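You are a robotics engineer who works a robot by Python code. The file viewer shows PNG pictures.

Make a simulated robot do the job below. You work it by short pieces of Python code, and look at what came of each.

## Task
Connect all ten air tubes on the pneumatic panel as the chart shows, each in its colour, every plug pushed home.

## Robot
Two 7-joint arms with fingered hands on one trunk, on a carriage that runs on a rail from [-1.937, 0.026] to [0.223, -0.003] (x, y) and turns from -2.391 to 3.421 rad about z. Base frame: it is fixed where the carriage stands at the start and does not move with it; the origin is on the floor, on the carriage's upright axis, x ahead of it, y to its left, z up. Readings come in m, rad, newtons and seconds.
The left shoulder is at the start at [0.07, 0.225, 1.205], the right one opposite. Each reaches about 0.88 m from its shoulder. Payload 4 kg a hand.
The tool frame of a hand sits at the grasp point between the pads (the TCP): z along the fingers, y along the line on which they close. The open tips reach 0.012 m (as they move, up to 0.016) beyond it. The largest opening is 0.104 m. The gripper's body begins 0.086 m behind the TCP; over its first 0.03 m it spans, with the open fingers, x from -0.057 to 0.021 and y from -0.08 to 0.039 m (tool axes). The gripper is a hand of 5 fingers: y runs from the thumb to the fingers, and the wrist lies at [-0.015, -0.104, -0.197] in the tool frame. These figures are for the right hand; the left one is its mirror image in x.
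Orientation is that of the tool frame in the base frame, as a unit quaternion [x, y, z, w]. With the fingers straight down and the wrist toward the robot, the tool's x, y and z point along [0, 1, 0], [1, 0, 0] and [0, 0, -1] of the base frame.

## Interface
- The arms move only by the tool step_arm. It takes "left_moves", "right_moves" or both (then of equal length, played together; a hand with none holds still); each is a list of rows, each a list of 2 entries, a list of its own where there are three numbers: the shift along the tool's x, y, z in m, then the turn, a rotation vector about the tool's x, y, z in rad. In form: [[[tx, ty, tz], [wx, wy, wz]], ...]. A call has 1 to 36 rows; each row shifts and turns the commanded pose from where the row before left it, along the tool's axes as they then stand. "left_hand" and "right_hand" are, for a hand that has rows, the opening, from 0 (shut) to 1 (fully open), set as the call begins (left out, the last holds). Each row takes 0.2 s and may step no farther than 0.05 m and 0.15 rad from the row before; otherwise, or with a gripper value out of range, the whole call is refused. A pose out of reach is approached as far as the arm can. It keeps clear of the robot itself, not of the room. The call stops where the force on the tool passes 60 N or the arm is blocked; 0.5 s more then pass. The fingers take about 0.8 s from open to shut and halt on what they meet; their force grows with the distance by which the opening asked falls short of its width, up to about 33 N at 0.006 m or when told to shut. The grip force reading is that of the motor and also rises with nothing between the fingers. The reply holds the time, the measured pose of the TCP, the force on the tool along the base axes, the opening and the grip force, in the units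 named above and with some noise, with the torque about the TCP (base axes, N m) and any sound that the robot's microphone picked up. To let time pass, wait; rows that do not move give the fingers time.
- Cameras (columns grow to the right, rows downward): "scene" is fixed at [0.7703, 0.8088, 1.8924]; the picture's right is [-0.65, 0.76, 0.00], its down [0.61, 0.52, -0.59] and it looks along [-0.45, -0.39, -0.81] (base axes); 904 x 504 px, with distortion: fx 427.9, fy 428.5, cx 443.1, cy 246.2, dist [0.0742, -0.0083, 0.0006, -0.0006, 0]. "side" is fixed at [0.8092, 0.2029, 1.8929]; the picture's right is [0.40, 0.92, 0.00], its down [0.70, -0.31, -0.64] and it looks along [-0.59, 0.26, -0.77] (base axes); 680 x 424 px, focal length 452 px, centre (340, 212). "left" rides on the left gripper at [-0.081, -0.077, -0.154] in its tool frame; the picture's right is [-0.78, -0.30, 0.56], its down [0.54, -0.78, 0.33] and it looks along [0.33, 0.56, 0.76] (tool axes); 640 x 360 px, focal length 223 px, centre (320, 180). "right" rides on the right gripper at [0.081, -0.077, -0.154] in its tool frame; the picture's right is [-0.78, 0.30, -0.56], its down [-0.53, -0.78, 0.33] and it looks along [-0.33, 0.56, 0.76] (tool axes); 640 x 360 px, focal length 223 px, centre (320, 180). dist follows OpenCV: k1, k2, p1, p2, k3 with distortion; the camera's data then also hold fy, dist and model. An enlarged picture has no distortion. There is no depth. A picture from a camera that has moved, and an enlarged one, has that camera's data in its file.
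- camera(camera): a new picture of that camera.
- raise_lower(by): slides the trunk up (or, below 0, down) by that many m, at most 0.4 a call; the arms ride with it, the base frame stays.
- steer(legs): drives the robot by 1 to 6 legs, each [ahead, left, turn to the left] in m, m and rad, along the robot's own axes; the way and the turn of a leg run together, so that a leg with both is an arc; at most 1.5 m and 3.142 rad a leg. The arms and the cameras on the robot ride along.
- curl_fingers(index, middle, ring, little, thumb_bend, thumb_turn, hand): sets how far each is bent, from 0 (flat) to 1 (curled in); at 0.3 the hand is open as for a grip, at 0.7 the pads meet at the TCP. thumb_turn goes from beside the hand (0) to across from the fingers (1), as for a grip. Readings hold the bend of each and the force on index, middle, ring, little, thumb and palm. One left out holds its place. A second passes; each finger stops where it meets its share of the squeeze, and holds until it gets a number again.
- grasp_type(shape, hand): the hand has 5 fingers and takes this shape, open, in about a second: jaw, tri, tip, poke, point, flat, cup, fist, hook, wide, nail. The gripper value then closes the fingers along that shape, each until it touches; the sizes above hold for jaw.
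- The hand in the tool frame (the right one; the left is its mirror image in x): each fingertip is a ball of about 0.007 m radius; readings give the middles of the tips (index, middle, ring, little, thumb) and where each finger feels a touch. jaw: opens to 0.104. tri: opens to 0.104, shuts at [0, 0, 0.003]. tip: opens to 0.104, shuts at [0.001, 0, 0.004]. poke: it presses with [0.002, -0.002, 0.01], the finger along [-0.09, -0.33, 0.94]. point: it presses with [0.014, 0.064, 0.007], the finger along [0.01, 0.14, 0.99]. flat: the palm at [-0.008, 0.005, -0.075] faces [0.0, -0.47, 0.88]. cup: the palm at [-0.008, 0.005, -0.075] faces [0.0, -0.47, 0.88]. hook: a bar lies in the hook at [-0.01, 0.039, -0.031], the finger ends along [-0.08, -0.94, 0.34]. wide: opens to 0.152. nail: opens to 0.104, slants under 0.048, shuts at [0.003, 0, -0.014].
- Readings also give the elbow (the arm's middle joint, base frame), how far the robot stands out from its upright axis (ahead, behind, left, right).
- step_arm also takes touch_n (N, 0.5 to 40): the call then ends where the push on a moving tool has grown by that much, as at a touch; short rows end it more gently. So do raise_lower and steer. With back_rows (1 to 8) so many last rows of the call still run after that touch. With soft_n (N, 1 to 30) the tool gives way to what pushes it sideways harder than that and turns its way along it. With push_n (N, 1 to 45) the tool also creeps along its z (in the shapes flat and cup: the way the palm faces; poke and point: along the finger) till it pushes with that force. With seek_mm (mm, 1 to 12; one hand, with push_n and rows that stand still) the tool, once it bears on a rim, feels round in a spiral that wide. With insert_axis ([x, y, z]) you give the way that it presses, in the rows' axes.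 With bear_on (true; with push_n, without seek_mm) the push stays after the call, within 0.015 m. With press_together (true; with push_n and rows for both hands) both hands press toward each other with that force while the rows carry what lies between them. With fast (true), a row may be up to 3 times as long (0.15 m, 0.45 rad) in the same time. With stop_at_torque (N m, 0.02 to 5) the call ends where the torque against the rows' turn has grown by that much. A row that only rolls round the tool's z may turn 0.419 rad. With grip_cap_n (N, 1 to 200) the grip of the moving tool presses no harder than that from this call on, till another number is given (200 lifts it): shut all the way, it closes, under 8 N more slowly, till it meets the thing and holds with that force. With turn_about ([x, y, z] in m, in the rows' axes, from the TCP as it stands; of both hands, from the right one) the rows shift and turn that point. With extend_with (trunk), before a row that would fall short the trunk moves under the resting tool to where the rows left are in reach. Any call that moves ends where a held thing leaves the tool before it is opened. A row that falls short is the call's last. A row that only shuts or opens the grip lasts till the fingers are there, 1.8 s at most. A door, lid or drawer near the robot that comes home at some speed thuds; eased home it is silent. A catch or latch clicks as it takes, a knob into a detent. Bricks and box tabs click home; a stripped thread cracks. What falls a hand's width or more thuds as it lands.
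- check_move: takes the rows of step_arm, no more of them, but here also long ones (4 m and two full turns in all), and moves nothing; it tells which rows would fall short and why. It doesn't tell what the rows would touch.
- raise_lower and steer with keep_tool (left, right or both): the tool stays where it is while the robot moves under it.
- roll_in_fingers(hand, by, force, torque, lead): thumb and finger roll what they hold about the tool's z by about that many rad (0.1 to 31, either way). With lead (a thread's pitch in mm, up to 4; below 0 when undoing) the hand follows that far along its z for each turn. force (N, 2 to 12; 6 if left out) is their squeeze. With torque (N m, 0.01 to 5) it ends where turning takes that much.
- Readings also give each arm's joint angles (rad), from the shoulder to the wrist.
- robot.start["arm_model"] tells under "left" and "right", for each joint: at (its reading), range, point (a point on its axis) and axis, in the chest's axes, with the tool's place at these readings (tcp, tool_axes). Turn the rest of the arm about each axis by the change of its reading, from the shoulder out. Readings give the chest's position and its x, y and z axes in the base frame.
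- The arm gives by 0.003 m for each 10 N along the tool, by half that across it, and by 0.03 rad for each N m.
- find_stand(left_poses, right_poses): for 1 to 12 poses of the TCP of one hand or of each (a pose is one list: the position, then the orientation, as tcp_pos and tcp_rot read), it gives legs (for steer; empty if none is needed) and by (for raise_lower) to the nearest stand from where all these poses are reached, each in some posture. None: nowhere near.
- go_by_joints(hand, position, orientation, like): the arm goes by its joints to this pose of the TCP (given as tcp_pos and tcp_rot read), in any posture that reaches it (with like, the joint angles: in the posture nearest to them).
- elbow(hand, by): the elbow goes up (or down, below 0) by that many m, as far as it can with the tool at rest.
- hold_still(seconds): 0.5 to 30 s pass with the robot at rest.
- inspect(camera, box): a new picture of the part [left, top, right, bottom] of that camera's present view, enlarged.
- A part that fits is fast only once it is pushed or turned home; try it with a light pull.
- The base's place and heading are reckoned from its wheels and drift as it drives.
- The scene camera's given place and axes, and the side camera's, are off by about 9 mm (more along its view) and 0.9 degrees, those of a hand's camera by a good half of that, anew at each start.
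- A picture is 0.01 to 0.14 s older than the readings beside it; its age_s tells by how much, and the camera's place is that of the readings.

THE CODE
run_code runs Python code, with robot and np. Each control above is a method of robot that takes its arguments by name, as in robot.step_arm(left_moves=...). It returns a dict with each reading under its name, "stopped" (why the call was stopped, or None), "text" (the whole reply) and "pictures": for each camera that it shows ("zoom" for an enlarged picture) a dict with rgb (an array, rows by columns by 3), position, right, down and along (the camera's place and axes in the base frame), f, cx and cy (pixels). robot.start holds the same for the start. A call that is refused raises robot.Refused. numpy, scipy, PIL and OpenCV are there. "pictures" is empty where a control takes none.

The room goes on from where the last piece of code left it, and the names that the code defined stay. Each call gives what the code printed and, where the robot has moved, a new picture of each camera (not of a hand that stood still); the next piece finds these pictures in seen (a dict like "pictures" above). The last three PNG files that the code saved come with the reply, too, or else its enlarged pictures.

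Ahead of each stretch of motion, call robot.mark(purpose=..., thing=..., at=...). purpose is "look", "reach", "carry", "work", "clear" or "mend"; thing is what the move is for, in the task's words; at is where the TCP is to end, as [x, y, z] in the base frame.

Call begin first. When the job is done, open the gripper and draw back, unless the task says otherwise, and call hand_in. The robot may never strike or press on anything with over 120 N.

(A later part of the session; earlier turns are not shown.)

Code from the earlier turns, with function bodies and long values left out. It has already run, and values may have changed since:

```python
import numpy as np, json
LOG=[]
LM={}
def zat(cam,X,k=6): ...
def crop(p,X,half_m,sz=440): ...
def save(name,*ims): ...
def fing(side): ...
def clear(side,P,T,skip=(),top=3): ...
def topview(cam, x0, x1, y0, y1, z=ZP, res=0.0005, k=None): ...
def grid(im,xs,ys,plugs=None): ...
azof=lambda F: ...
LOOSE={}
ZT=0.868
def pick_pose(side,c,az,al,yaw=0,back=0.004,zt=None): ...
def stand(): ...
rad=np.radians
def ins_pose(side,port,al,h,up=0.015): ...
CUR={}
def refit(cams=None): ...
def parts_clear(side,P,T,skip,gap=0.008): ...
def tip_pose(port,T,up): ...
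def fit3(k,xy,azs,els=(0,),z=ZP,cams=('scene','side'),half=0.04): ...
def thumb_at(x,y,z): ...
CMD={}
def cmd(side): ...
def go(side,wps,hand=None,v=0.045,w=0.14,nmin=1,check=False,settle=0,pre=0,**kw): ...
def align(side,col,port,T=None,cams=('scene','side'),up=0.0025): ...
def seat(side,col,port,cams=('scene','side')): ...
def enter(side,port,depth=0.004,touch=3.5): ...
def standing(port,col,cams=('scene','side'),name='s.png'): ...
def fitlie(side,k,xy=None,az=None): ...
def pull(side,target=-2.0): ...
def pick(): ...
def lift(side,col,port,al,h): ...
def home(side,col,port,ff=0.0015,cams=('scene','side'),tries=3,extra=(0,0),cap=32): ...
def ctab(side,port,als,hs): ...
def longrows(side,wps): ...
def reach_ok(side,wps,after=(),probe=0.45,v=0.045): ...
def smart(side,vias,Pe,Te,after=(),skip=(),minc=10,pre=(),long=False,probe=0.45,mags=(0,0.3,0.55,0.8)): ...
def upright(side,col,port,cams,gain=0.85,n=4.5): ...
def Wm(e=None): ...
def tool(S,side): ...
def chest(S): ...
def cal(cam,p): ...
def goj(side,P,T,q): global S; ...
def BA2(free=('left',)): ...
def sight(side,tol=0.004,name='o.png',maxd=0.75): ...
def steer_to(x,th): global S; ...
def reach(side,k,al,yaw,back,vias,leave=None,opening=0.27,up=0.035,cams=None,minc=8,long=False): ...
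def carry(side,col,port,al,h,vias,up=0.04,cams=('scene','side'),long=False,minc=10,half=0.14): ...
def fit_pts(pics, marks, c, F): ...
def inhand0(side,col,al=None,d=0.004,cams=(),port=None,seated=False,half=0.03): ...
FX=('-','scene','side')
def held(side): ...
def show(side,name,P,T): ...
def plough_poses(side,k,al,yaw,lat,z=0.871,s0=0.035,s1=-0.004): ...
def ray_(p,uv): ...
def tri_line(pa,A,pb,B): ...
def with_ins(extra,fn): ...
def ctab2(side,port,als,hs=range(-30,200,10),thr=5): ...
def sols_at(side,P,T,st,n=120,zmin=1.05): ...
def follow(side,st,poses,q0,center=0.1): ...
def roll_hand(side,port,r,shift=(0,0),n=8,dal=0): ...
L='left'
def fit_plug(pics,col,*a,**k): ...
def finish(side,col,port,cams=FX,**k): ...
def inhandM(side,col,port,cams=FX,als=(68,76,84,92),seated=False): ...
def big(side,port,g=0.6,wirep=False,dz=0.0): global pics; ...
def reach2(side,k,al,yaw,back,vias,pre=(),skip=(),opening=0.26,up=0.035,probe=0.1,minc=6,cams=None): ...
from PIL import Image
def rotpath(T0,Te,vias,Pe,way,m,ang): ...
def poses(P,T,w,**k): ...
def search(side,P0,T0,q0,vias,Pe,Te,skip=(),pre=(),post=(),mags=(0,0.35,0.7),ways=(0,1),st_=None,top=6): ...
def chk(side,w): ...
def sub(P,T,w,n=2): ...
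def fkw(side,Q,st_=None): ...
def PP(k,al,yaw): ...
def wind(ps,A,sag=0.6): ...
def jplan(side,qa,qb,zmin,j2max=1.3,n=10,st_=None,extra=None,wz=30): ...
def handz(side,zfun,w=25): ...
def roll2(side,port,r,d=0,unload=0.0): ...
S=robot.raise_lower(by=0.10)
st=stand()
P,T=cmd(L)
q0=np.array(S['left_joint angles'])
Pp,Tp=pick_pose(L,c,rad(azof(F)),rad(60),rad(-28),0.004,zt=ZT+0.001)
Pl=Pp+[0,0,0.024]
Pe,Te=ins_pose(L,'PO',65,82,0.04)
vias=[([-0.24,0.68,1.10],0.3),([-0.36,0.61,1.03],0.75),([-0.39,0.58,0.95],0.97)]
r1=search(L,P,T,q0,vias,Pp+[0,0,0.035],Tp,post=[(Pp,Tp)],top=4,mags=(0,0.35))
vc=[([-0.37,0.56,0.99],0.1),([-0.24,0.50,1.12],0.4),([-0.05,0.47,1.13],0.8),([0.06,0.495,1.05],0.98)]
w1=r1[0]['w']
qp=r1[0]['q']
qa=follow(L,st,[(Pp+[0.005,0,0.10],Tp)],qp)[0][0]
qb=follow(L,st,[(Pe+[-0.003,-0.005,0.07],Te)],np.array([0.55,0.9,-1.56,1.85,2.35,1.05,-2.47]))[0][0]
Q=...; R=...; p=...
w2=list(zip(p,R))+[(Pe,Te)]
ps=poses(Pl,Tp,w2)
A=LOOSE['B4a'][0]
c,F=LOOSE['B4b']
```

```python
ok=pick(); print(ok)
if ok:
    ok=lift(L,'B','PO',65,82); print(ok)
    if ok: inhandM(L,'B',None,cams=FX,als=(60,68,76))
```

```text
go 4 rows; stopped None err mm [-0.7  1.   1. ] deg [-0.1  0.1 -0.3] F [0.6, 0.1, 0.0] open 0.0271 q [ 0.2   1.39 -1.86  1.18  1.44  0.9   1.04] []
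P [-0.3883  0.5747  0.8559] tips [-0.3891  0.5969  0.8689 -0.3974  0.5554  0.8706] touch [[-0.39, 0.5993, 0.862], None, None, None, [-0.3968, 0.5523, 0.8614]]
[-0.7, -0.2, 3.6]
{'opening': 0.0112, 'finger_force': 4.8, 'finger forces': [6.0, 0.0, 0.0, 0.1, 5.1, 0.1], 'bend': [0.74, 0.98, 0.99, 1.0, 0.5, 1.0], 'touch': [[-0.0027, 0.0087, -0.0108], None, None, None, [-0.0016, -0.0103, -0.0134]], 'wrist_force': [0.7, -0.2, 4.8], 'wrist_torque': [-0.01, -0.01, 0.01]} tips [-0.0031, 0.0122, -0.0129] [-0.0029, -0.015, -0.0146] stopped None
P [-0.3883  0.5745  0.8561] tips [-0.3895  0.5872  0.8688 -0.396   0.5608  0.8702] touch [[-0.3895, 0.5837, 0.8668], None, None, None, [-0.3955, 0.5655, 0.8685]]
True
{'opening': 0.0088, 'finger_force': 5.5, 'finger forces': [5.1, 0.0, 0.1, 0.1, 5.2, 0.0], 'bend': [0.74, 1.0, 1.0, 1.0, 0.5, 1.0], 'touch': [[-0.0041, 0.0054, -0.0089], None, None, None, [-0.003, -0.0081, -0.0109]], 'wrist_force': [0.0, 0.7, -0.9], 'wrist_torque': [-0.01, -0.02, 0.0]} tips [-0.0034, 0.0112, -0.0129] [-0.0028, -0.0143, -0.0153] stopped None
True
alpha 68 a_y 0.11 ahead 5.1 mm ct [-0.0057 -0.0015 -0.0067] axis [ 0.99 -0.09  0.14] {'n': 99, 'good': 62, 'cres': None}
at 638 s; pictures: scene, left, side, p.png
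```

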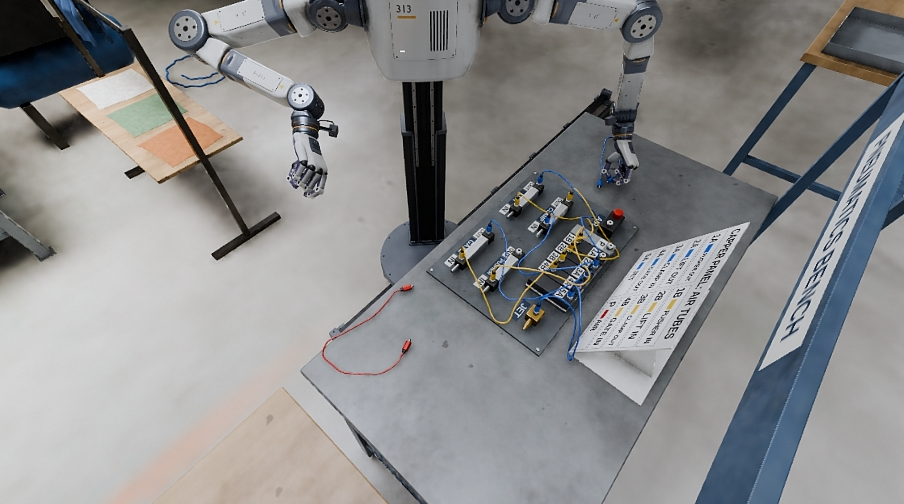

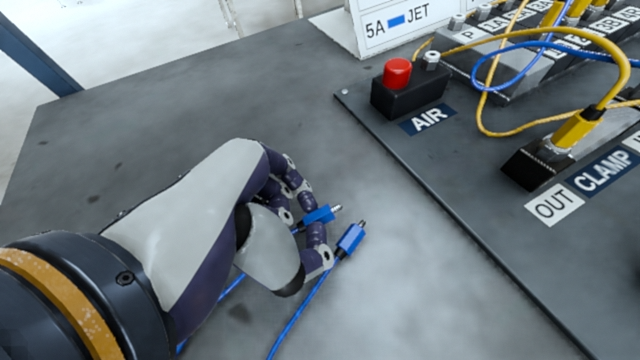

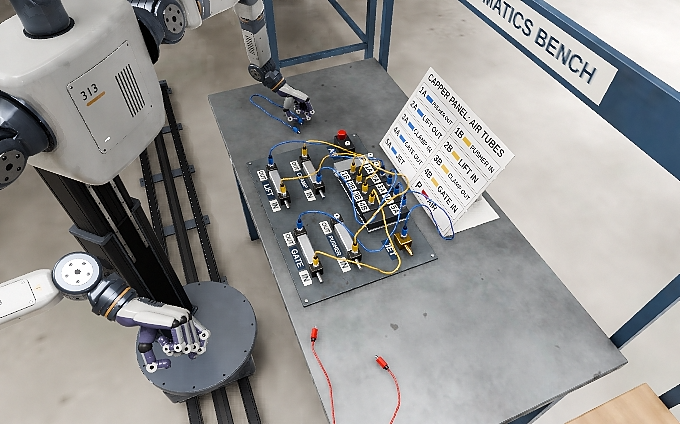

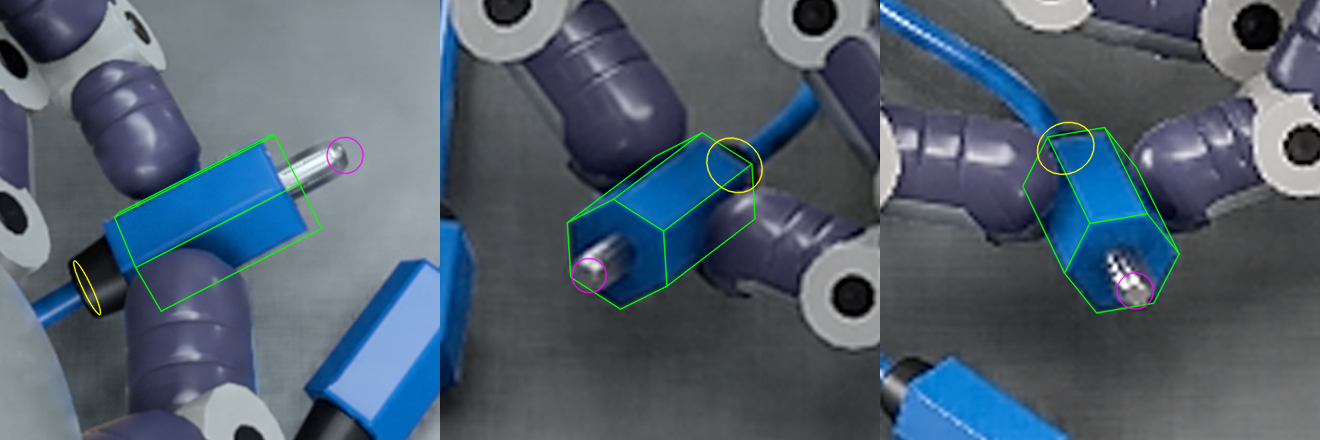

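```python
P,T=cmd(L); Pe,Te=ins_pose(L,'PO',66,82,0.04)
w2=list(zip(p,R))+[(Pe,Te)]
ok,t=reach_ok(L,w2,after=[ins_pose(L,'PO',66,82,0.012)],probe=0.25); print(t)
if ok:
    go(L,w2,hand=0,grip_cap_n=24,settle=1); fing(L); print(held(L))
    X=LM['PO']+[-0.05,-0.02,0.02]; save('t.png',*[crop(zat(k,X,3),X,0.16,700) for k in('scene','side')])
    inhandM(L,'B','PO',cams=FX,als=(62,70,78,86))
```

```text
every row is in reach
go 26 rows; stopped None err mm [ 3.  -1.9 -0.7] deg [ 0.1 -0.2 -0. ] F [0.1, 0.2, 0.3] open 0.007 q [ 0.66  0.87 -1.72  1.84  2.35  1.13 -2.4 ] []
{'opening': 0.007, 'finger_force': 11.3, 'finger forces': [10.9, 0.0, 0.0, 0.0, 10.6, 0.0], 'bend': [0.74, 1.0, 1.0, 1.0, 0.5, 1.0], 'touch': [[-0.0037, 0.0041, -0.0099], None, None, None, [-0.0013, -0.0074, -0.0091]], 'wrist_force': [0.1, 0.2, 0.3], 'wrist_torque': [-0.06, 0.0, 0.04]} tips [-0.0028, 0.0101, -0.0133] [-0.0044, -0.013, -0.0158] stopped None
True
alpha 80 a_y 0.06 ahead 6.0 mm ct [-0.0085 -0.0009 -0.0077] axis [ 0.03 -0.25 -0.97] {'n': 80, 'good': 58, 'cres': 0.1}
   centre [ 3.2  1.7 31.1] tip [ 3.8 -3.7  9.8] pinch [ 2.  -2.4 38.4]
at 644 s; pictures: scene, left, side, t.png, p.png
```

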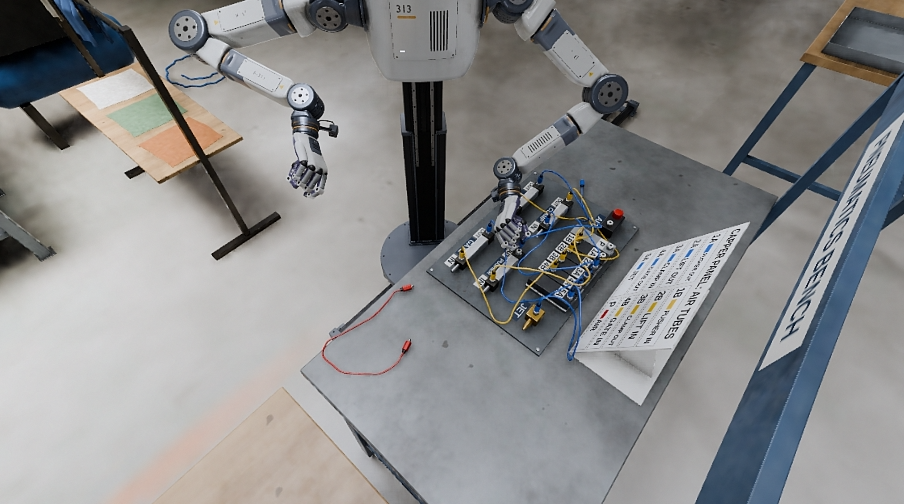

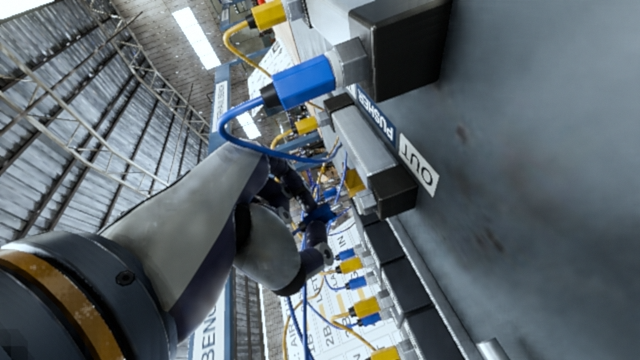

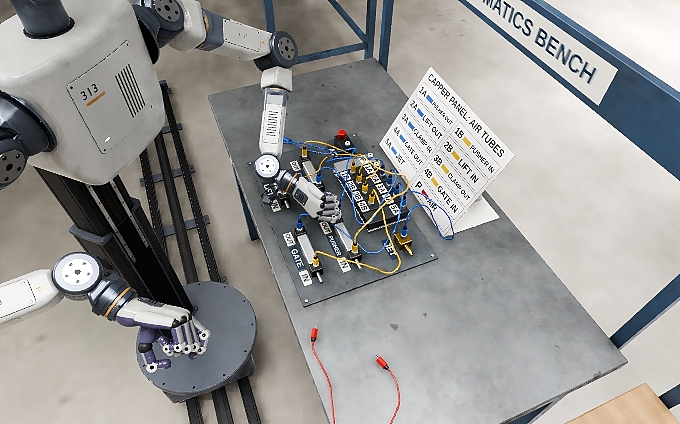

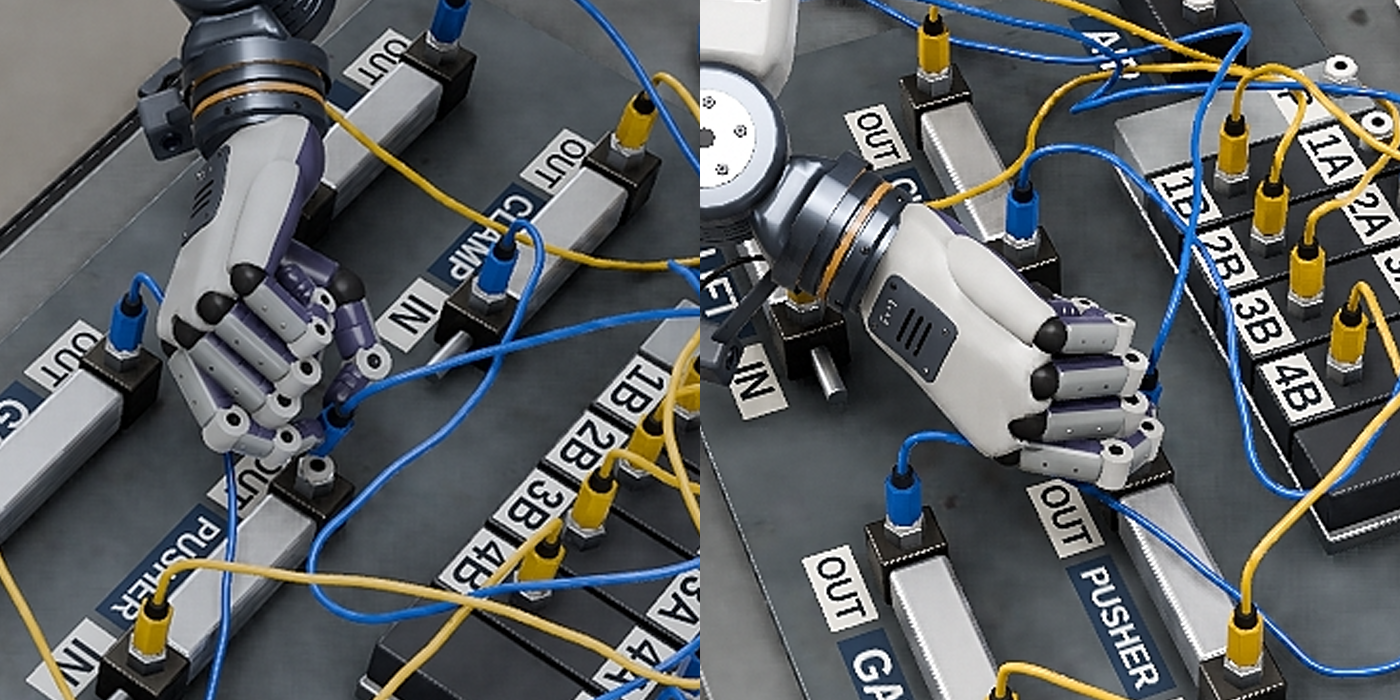

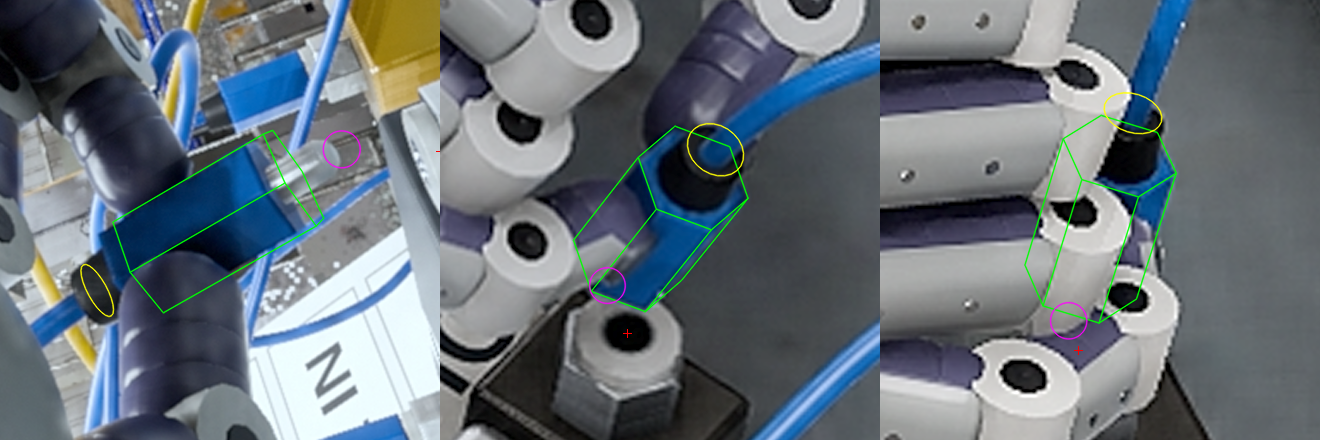

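```python
T=cmd(L)[1]; print(clear(L,*tip_pose('PO',T,-0.004),skip=('PO',),top=4))
c,F=align(L,'B','PO',cams=FX)
```

```text
[(19, 'palm', 'GO*'), (23, 'wrist', 'LI*'), (24, 'cam', 'cylL'), (27, 'thumb', 'cylP')]
go 3 rows; stopped None err mm [0.4 0.  0.2] deg [ 0.1 -0.1 -0. ] F [-0.4, 0.0, -0.1] open 0.007 q [ 0.68  0.87 -1.75  1.82  2.34  1.13 -2.37] []
alpha 80 a_y 0.08 ahead 6.4 mm ct [-0.0088 -0.0005 -0.0078] axis [ 0.05 -0.25 -0.97] {'n': 81, 'good': 53, 'cres': 0.5}
   centre [ 0.2  5.3 23.8] tip [ 1.4 -0.2  2.5] pinch [-1.3  1.4 31.3]
at 645 s; pictures: scene, left, side, p.png
```

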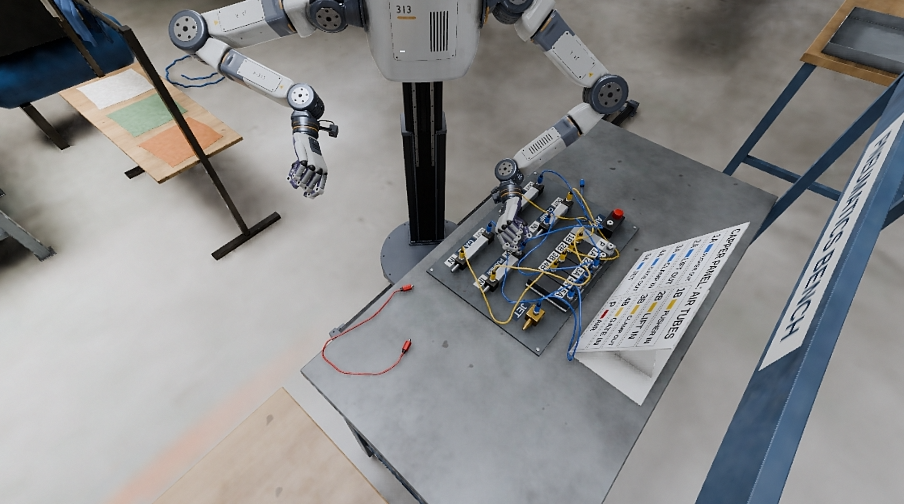

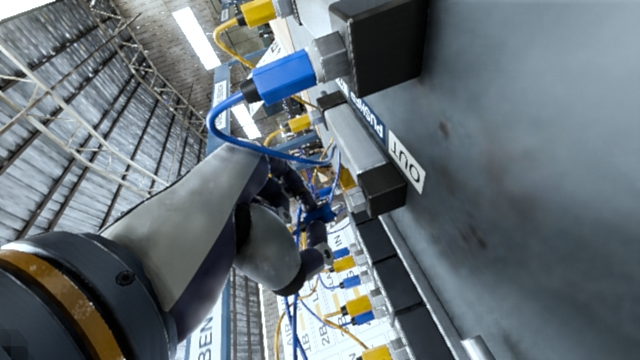

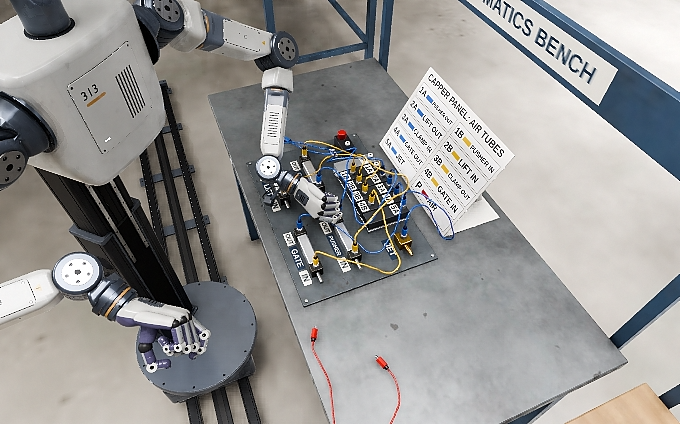

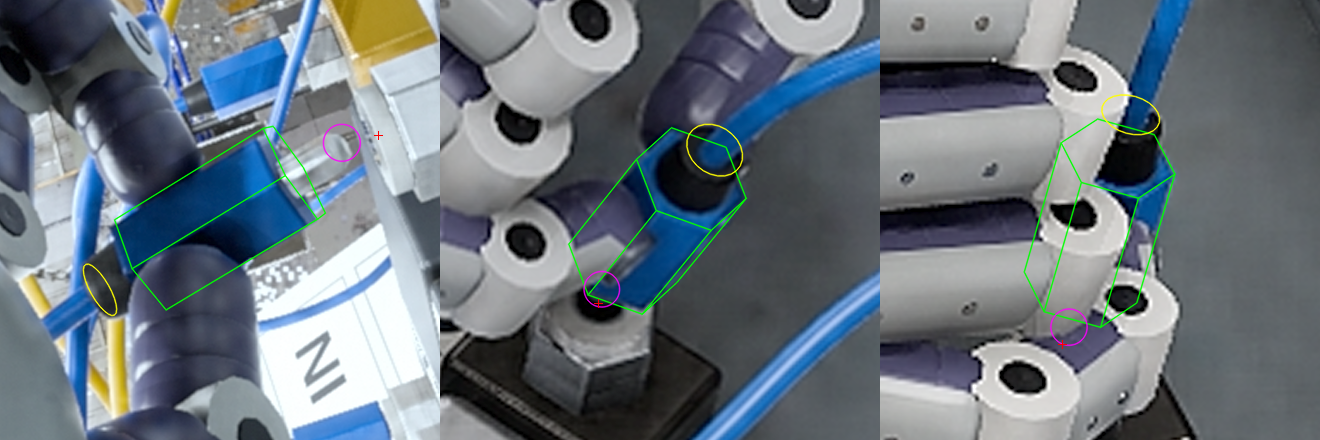

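```python
robot.mark(purpose='work',thing='blue plug into port PUSHER OUT',at=(tool(S,L)[0]-[0,0.003,0.012]).round(3).tolist())
enter(L,'PO'); c,F=inhand0(L,'B',cams=FX,port='PO')
```

```text
enter None tip [ 0.9  0.6 -3.1] F [1.2, 0.5, 2.4] [13.6, 0.0, 0.0, 0.0, 12.7, 0.1]
alpha 80 a_y 0.09 ahead 6.8 mm ct [-0.0085 -0.0006 -0.0086] axis [ 0.06 -0.25 -0.97] {'n': 78, 'good': 52, 'cres': -0.0}
   centre [-0.4  5.5 18.8] tip [ 0.9 -0.  -2.5] pinch [-1.5  2.7 26.5]
at 647 s; pictures: scene, left, side, p.png
```

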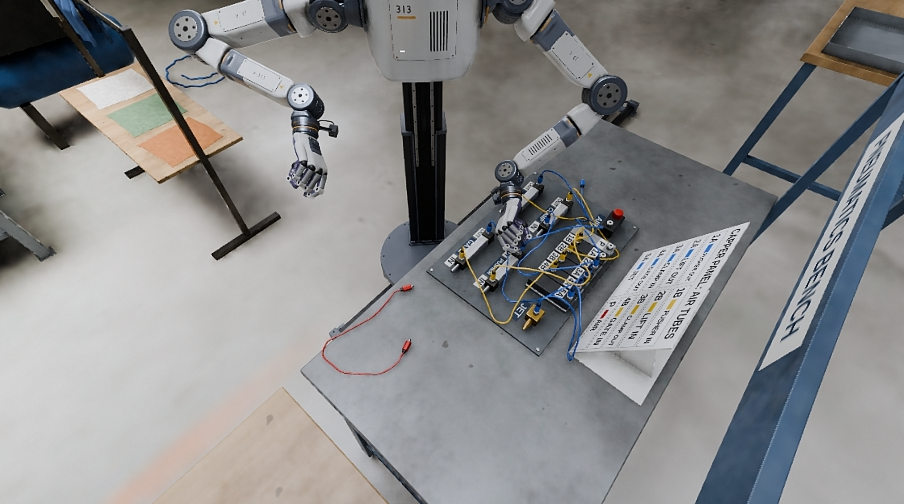

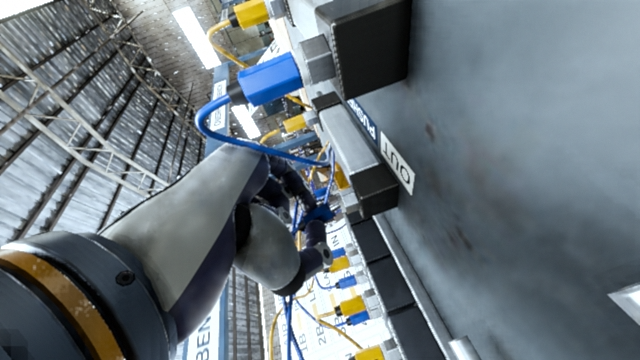

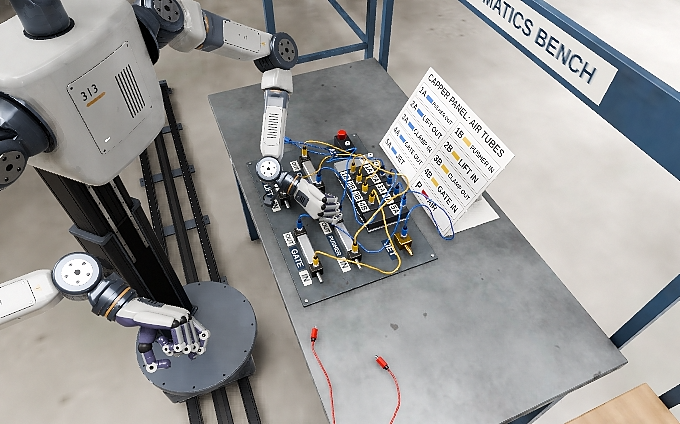

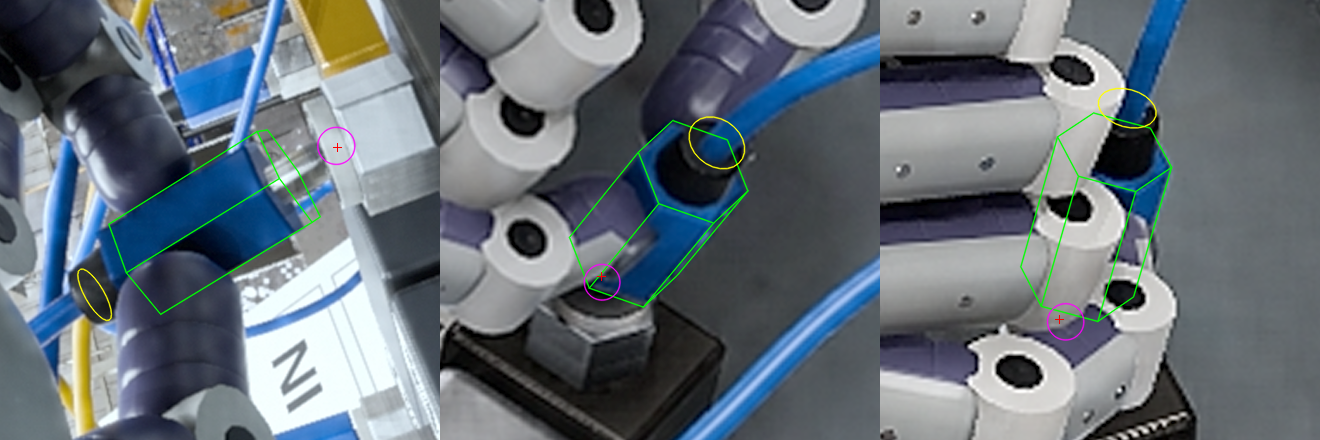

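```python
c,F=upright(L,'B','PO',FX,gain=0.85,n=5); fing(L); print(clear(L,*tool(S,L),('PO',),3))
```

```text
upright [ 0.7 -6.2  0. ] None [1.6, 3.6, 4.5]
alpha 75 a_y 0.03 ahead 6.2 mm ct [-0.0072  0.0008 -0.007 ] axis [ 0.01 -0.15 -0.99] {'n': 82, 'good': 47, 'cres': 0.5}
   centre [ 0.   3.4 18.3] tip [ 0.4  0.1 -3.5] pinch [-1.7 -1.2 25.2]
{'opening': 0.006, 'finger_force': 24.1, 'finger forces': [22.0, 0.1, 0.0, 0.1, 21.3, 0.0], 'bend': [0.74, 1.0, 1.0, 1.0, 0.5, 1.0], 'touch': [[-0.0034, 0.0052, -0.0083], None, None, None, [-0.0028, -0.0073, -0.01]], 'wrist_force': [1.6, 3.6, 4.5], 'wrist_torque': [-0.01, -0.04, 0.03]} tips [-0.0034, 0.0108, -0.0134] [-0.0021, -0.0114, -0.015] stopped None
[(16, 'palm', 'GO*'), (22, 'wrist', 'LI*'), (25, 'cam', 'cylL')]
at 648 s; pictures: scene, left, side, p.png
```

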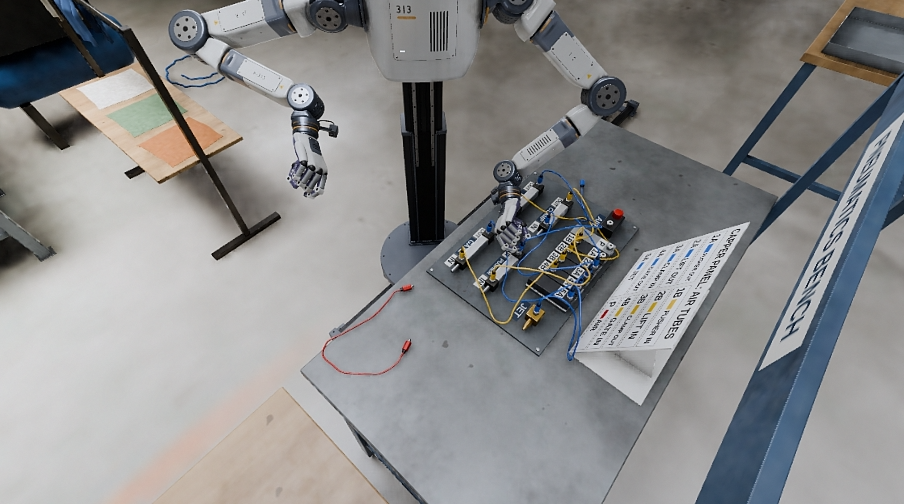

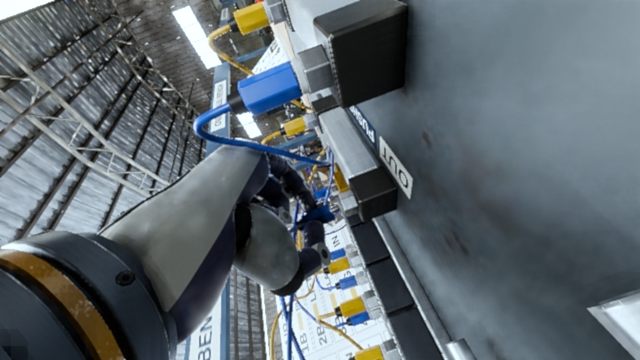

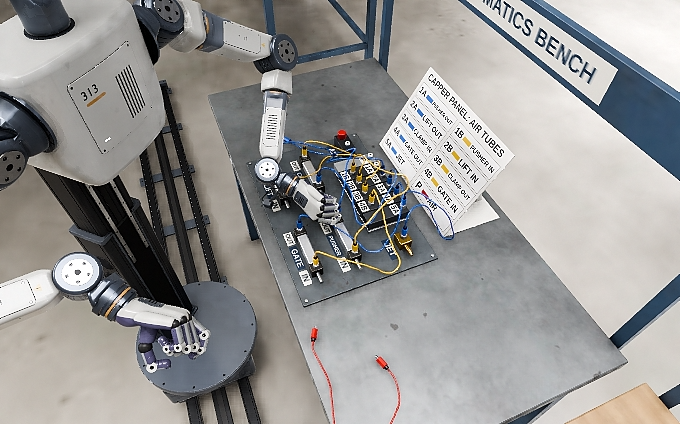

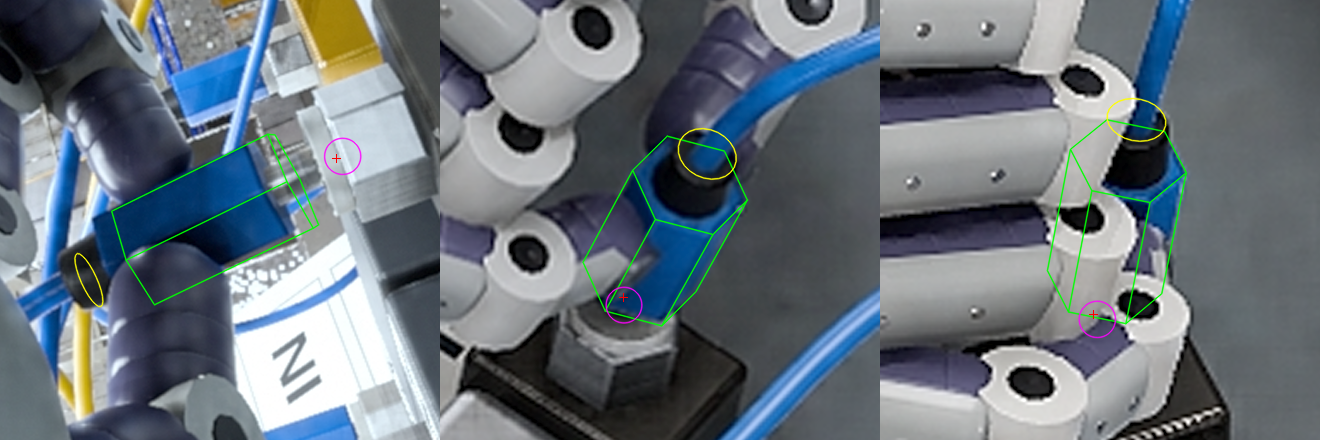

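```python
c,F=upright(L,'B','PO',FX,gain=0.9,n=6); fing(L); print(clear(L,*tool(S,L),('PO',),3))
```

```text
upright [ 0.  -3.9  0. ] None [0.7, 5.9, 5.6]
alpha 70 a_y -0.03 ahead 7.0 mm ct [-0.0069  0.0005 -0.0065] axis [-0.03 -0.05 -1.  ] {'n': 83, 'good': 48, 'cres': 0.2}
   centre [ 0.5  1.4 18.1] tip [-0.2  0.2 -3.9] pinch [-1.4 -2.5 25.4]
{'opening': 0.0055, 'finger_force': 23.7, 'finger forces': [22.0, 0.1, 0.0, 0.0, 23.0, 0.1], 'bend': [0.74, 1.0, 1.0, 1.0, 0.5, 1.0], 'touch': [[-0.0035, 0.0076, -0.0077], None, None, None, [-0.0046, -0.0071, -0.0086]], 'wrist_force': [0.7, 5.9, 5.6], 'wrist_torque': [0.08, -0.04, 0.03]} tips [-0.0029, 0.0102, -0.0119] [-0.0009, -0.012, -0.0145] stopped None
[(14, 'palm', 'GO*'), (23, 'wrist', 'LI*'), (26, 'thumb', 'cylP')]
at 650 s; pictures: scene, side, p.png
```

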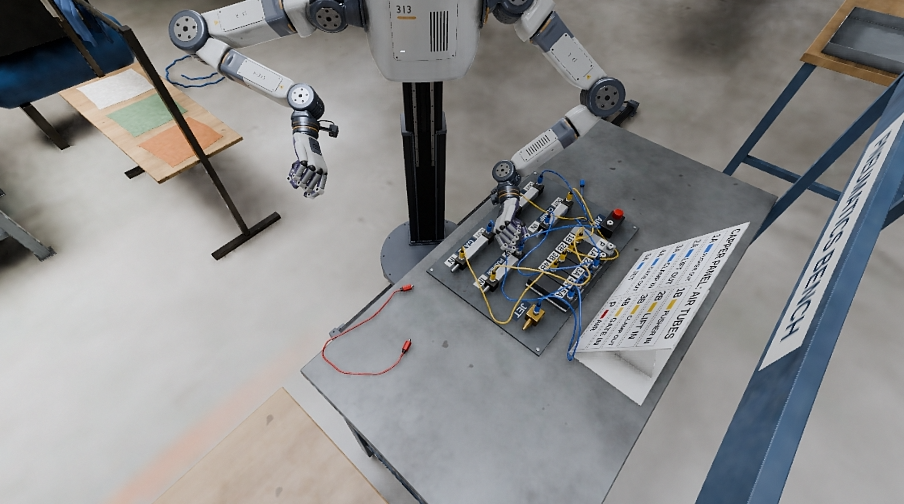

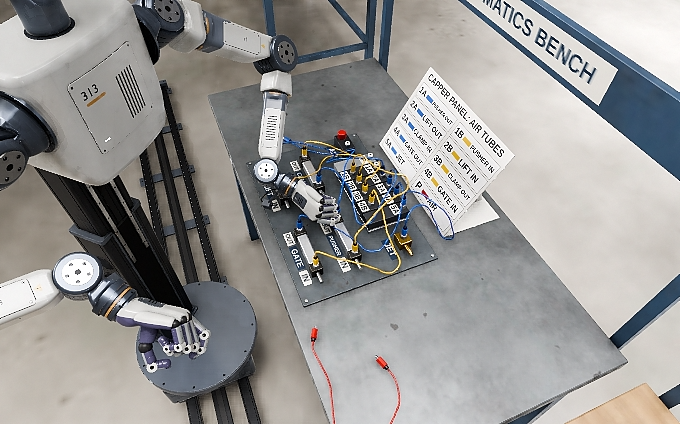

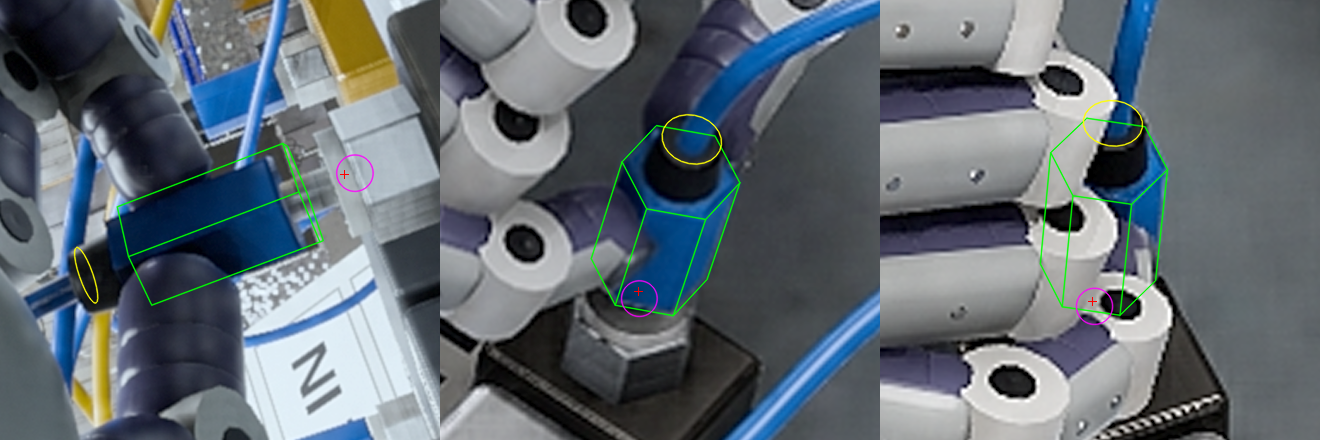

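```python
sn=finish(L,'B','PO',ff=0.002,extra=(0,-0.0006)); print(sn)
```

```text
push None [-0.3, 3.1, 21.5] [30.6, 0.0, 0.0, 0.0, 32.1, 0.1] 0.0056 pinch off [-2.5 -3.3 16.6] ['heard: snap']
alpha 69 a_y -0.05 ahead 4.0 mm ct [-0.0032  0.0011 -0.0085] axis [-0.04 -0.03 -1.  ] {'n': 86, 'good': 72, 'cres': 0.2}
   centre [ 0.5  0.6 12.4] tip [-0.4 -0.1 -9.6] pinch [-2.5 -3.3 16.6]
{'opening': 0.0056, 'finger_force': 31.4, 'finger forces': [30.6, 0.0, 0.0, 0.0, 32.1, 0.1], 'bend': [0.74, 1.0, 1.0, 1.0, 0.5, 1.0], 'touch': [[-0.0043, 0.0071, -0.0073], None, None, None, [-0.0014, -0.007, -0.0097]], 'wrist_force': [-0.3, 3.1, 21.5], 'wrist_torque': [-0.17, -0.04, 0.02]} tips [-0.0029, 0.0102, -0.0119] [0.0009, -0.0126, -0.0164] stopped None
pull [-0.3  3.1 21.5] [4.2 2.3 1.7] [2.6, 2.4, -0.6] k 2210 pinch rose 0.4
alpha 69 a_y -0.00 ahead 4.5 mm ct [-0.0057 -0.0001 -0.0088] axis [-0.01 -0.05 -1.  ] {'n': 83, 'good': 74, 'cres': 0.1}
   centre [-0.   0.9 12.3] tip [-0.2 -0.2 -9.7] pinch [-0.2 -2.3 17. ]
True
at 654 s; pictures: scene, left, side, p.png
```

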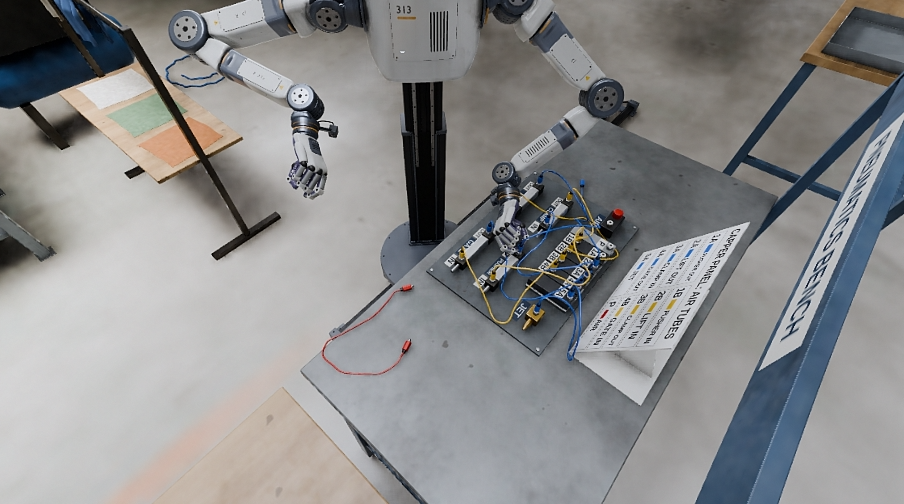

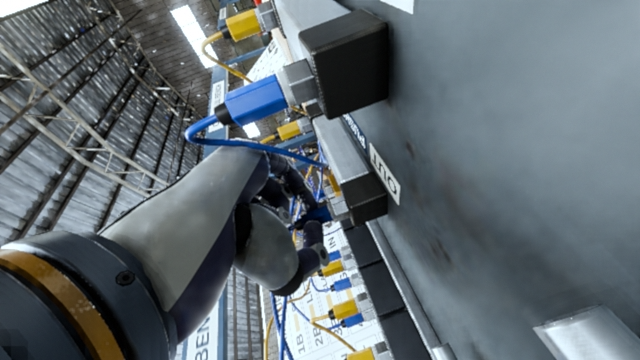

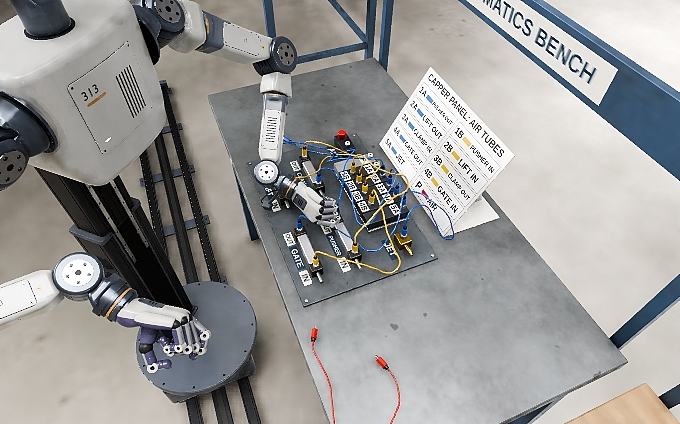

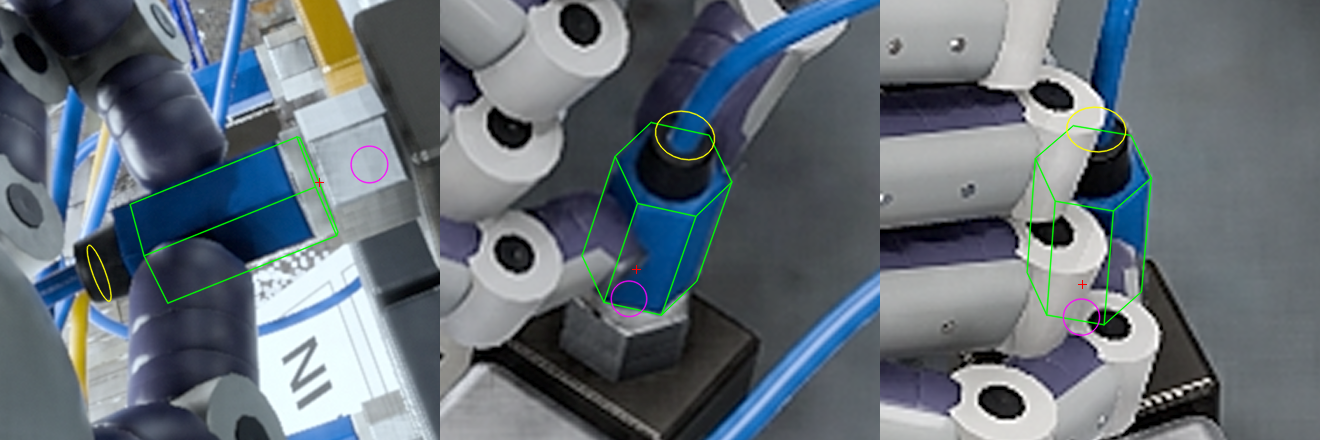

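```python
LOOSE.pop('B4b',None)
X=np.array([-0.25,0.53,0.89]); save('t.png',*[crop(zat(k,X,4),X,0.14,900) for k in('scene','side')])
im,xs,ys=topview('scene',-0.45,-0.10,0.40,0.75); im2,xs2,ys2=topview('side',-0.45,-0.10,0.40,0.75)
Image.fromarray(np.hstack([grid(im,xs,ys),grid(im2,xs2,ys2)])).save('a.png')
```

```text
at 654 s; pictures: t.png, a.png
```

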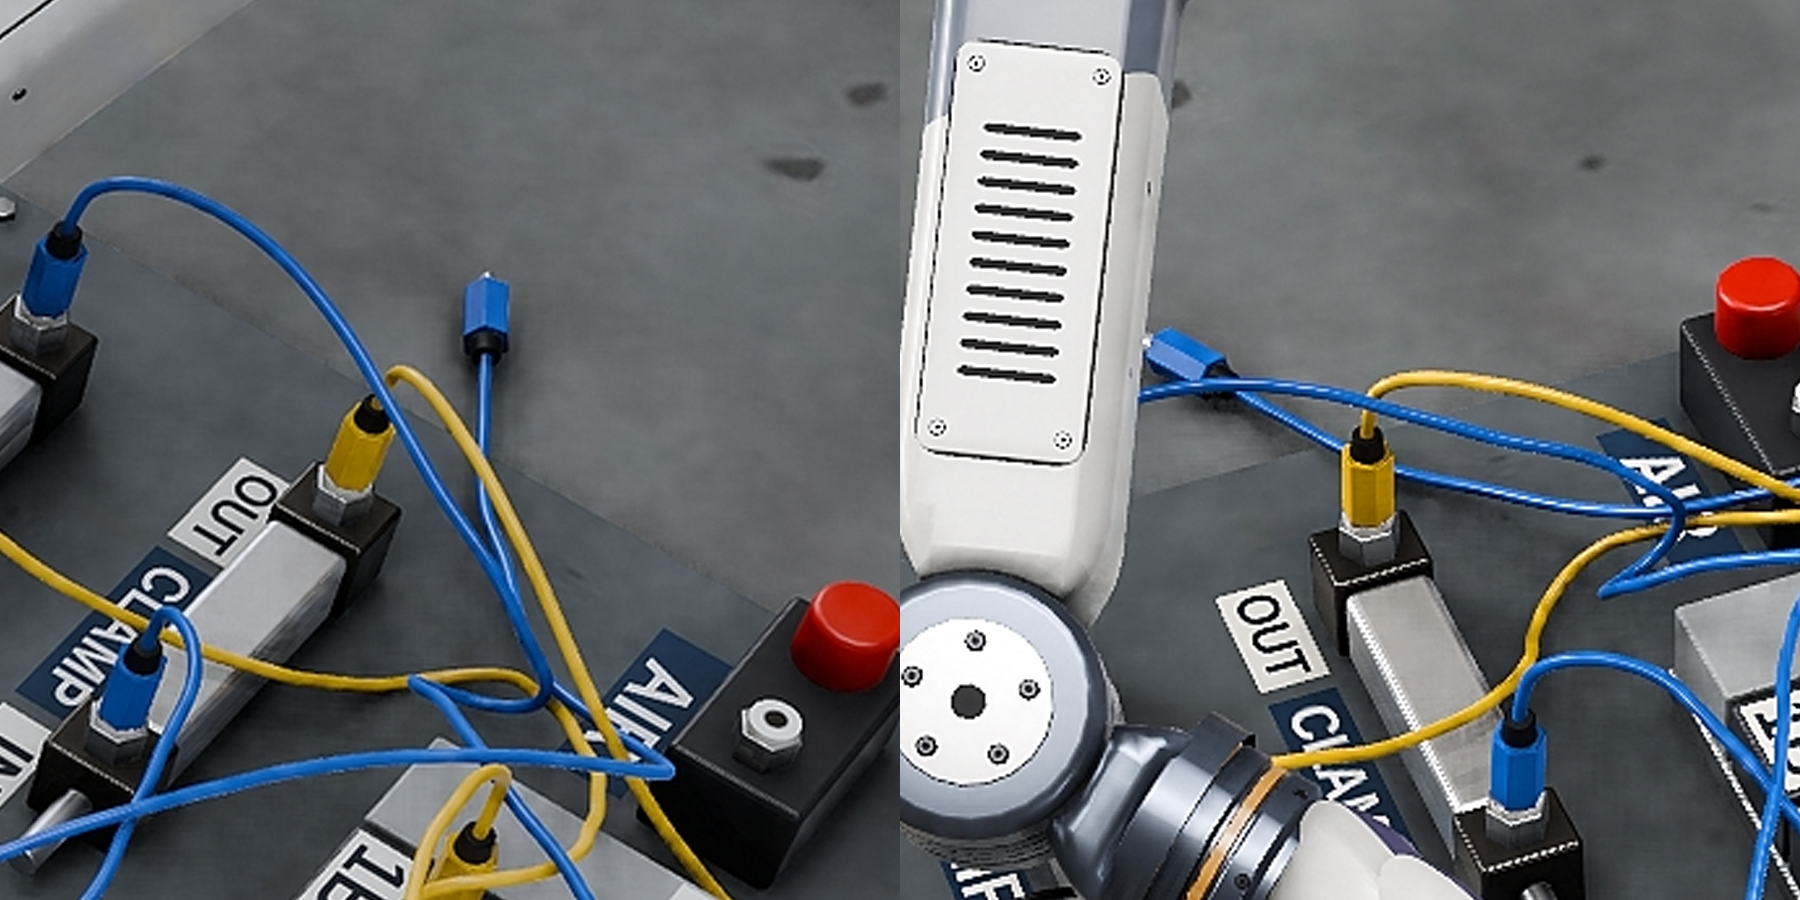

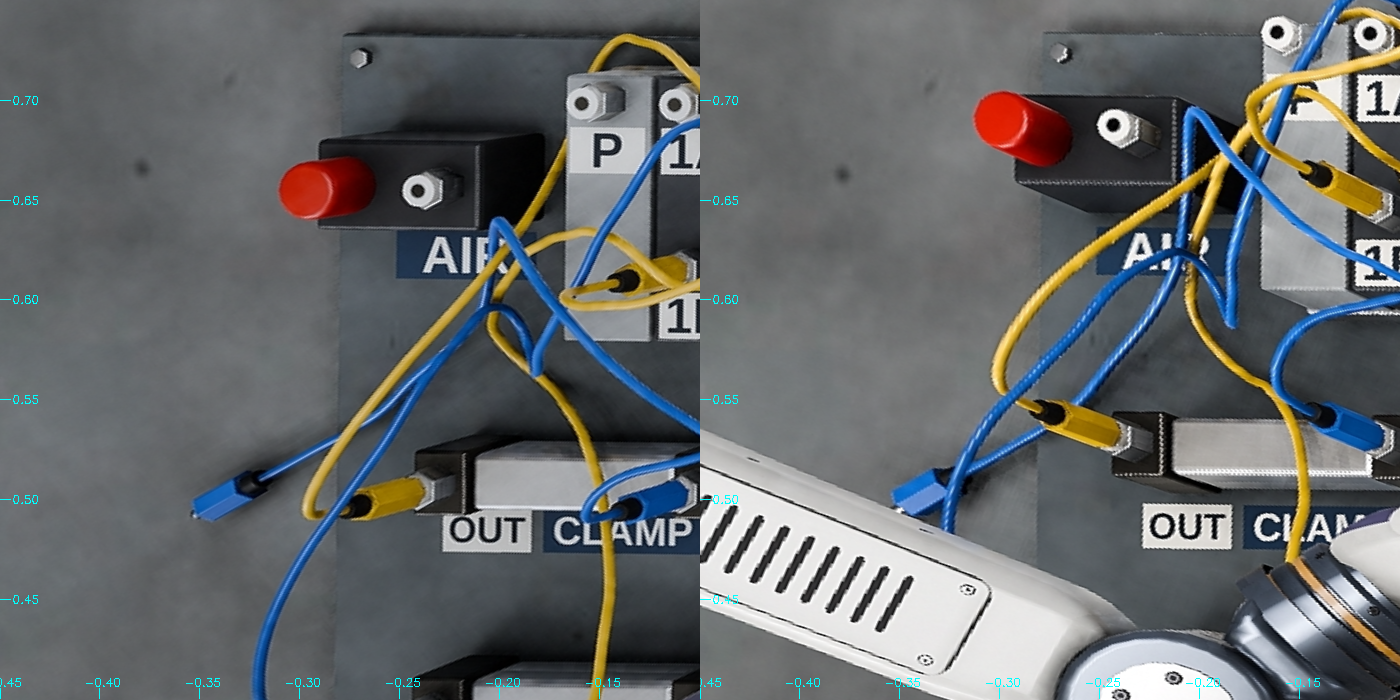

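```python
ims=fit3('B4a',(-0.333,0.503),(200,210,220),els=(0,-8)); save('p.png',*ims)
c,F=LOOSE['B4a']
for al in (62,66,70,75):
    for y in (0,15,27):
        P_,T_=pick_pose(L,c,rad(azof(F)),rad(al),rad(y),0.004,zt=ZT+0.001)
        print(al,y,clear(L,P_,T_,skip=('table',),top=3))
ctab(L,'A1',(62,66,70,74,78),range(0,44,4))
```

```text
B4a [-0.332   0.5031  0.8681] az 207 el -2 {'n': 137, 'good': 110, 'cres': 0.0}
62 0 [(-8, 'ring', 'plate'), (-7, 'lit', 'plate'), (5, 'mid', 'plate')]
62 15 [(-9, 'ring', 'plate'), (-7, 'lit', 'plate'), (1, 'mid', 'plate')]
62 27 [(-8, 'ring', 'plate'), (-7, 'lit', 'plate'), (0, 'mid', 'plate')]
66 0 [(-7, 'ring', 'plate'), (-3, 'lit', 'plate'), (6, 'mid', 'plate')]
66 15 [(-7, 'ring', 'plate'), (-3, 'lit', 'plate'), (3, 'mid', 'plate')]
66 27 [(-7, 'ring', 'plate'), (-3, 'lit', 'plate'), (1, 'mid', 'plate')]
70 0 [(-4, 'ring', 'plate'), (0, 'lit', 'plate'), (7, 'mid', 'plate')]
70 15 [(-4, 'ring', 'plate'), (0, 'lit', 'plate'), (4, 'mid', 'plate')]
70 27 [(-4, 'ring', 'plate'), (0, 'lit', 'plate'), (3, 'mid', 'plate')]
75 0 [(-1, 'ring', 'plate'), (5, 'lit', 'plate'), (9, 'mid', 'plate')]
75 15 [(-2, 'ring', 'plate'), (5, 'lit', 'plate'), (5, 'mid', 'plate')]
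75 27 [(-1, 'ring', 'plate'), (4, 'idx', 'plate'), (4, 'mid', 'plate')]
left A1 62 0:-4w/cha 4:5w/cha 8:12 12:11 16:10 20:10 24:10 28:2c/BUT 32:-9c/BUT 36:-13c/BUT 40:-13c/BUT
left A1 66 0:-9w/cha 4:1w/cha 8:12 12:11 16:10 20:10 24:10 28:1c/BUT 32:-11c/BUT 36:-18c/BUT 40:-21c/BUT
left A1 70 0:-13w/cha 4:-2w/cha 8:9 12:11 16:10 20:10 24:9 28:-4c/air 32:-15c/air 36:-19c/BUT 40:-22c/BUT
left A1 74 0:-17w/cha 4:-5w/cha 8:7w/cha 12:11 16:10 20:8 24:8 28:-4c/air 32:-17c/air 36:-28c/air 40:-28c/air
left A1 78 0:-21w/cha 4:-8w/cha 8:4w/cha 12:9 16:0c/pla 20:-3c/pla 24:-3c/pla 28:-3c/pla 32:-15c/air 36:-28c/air 40:-33c/air
at 654 s; pictures: p.png
```

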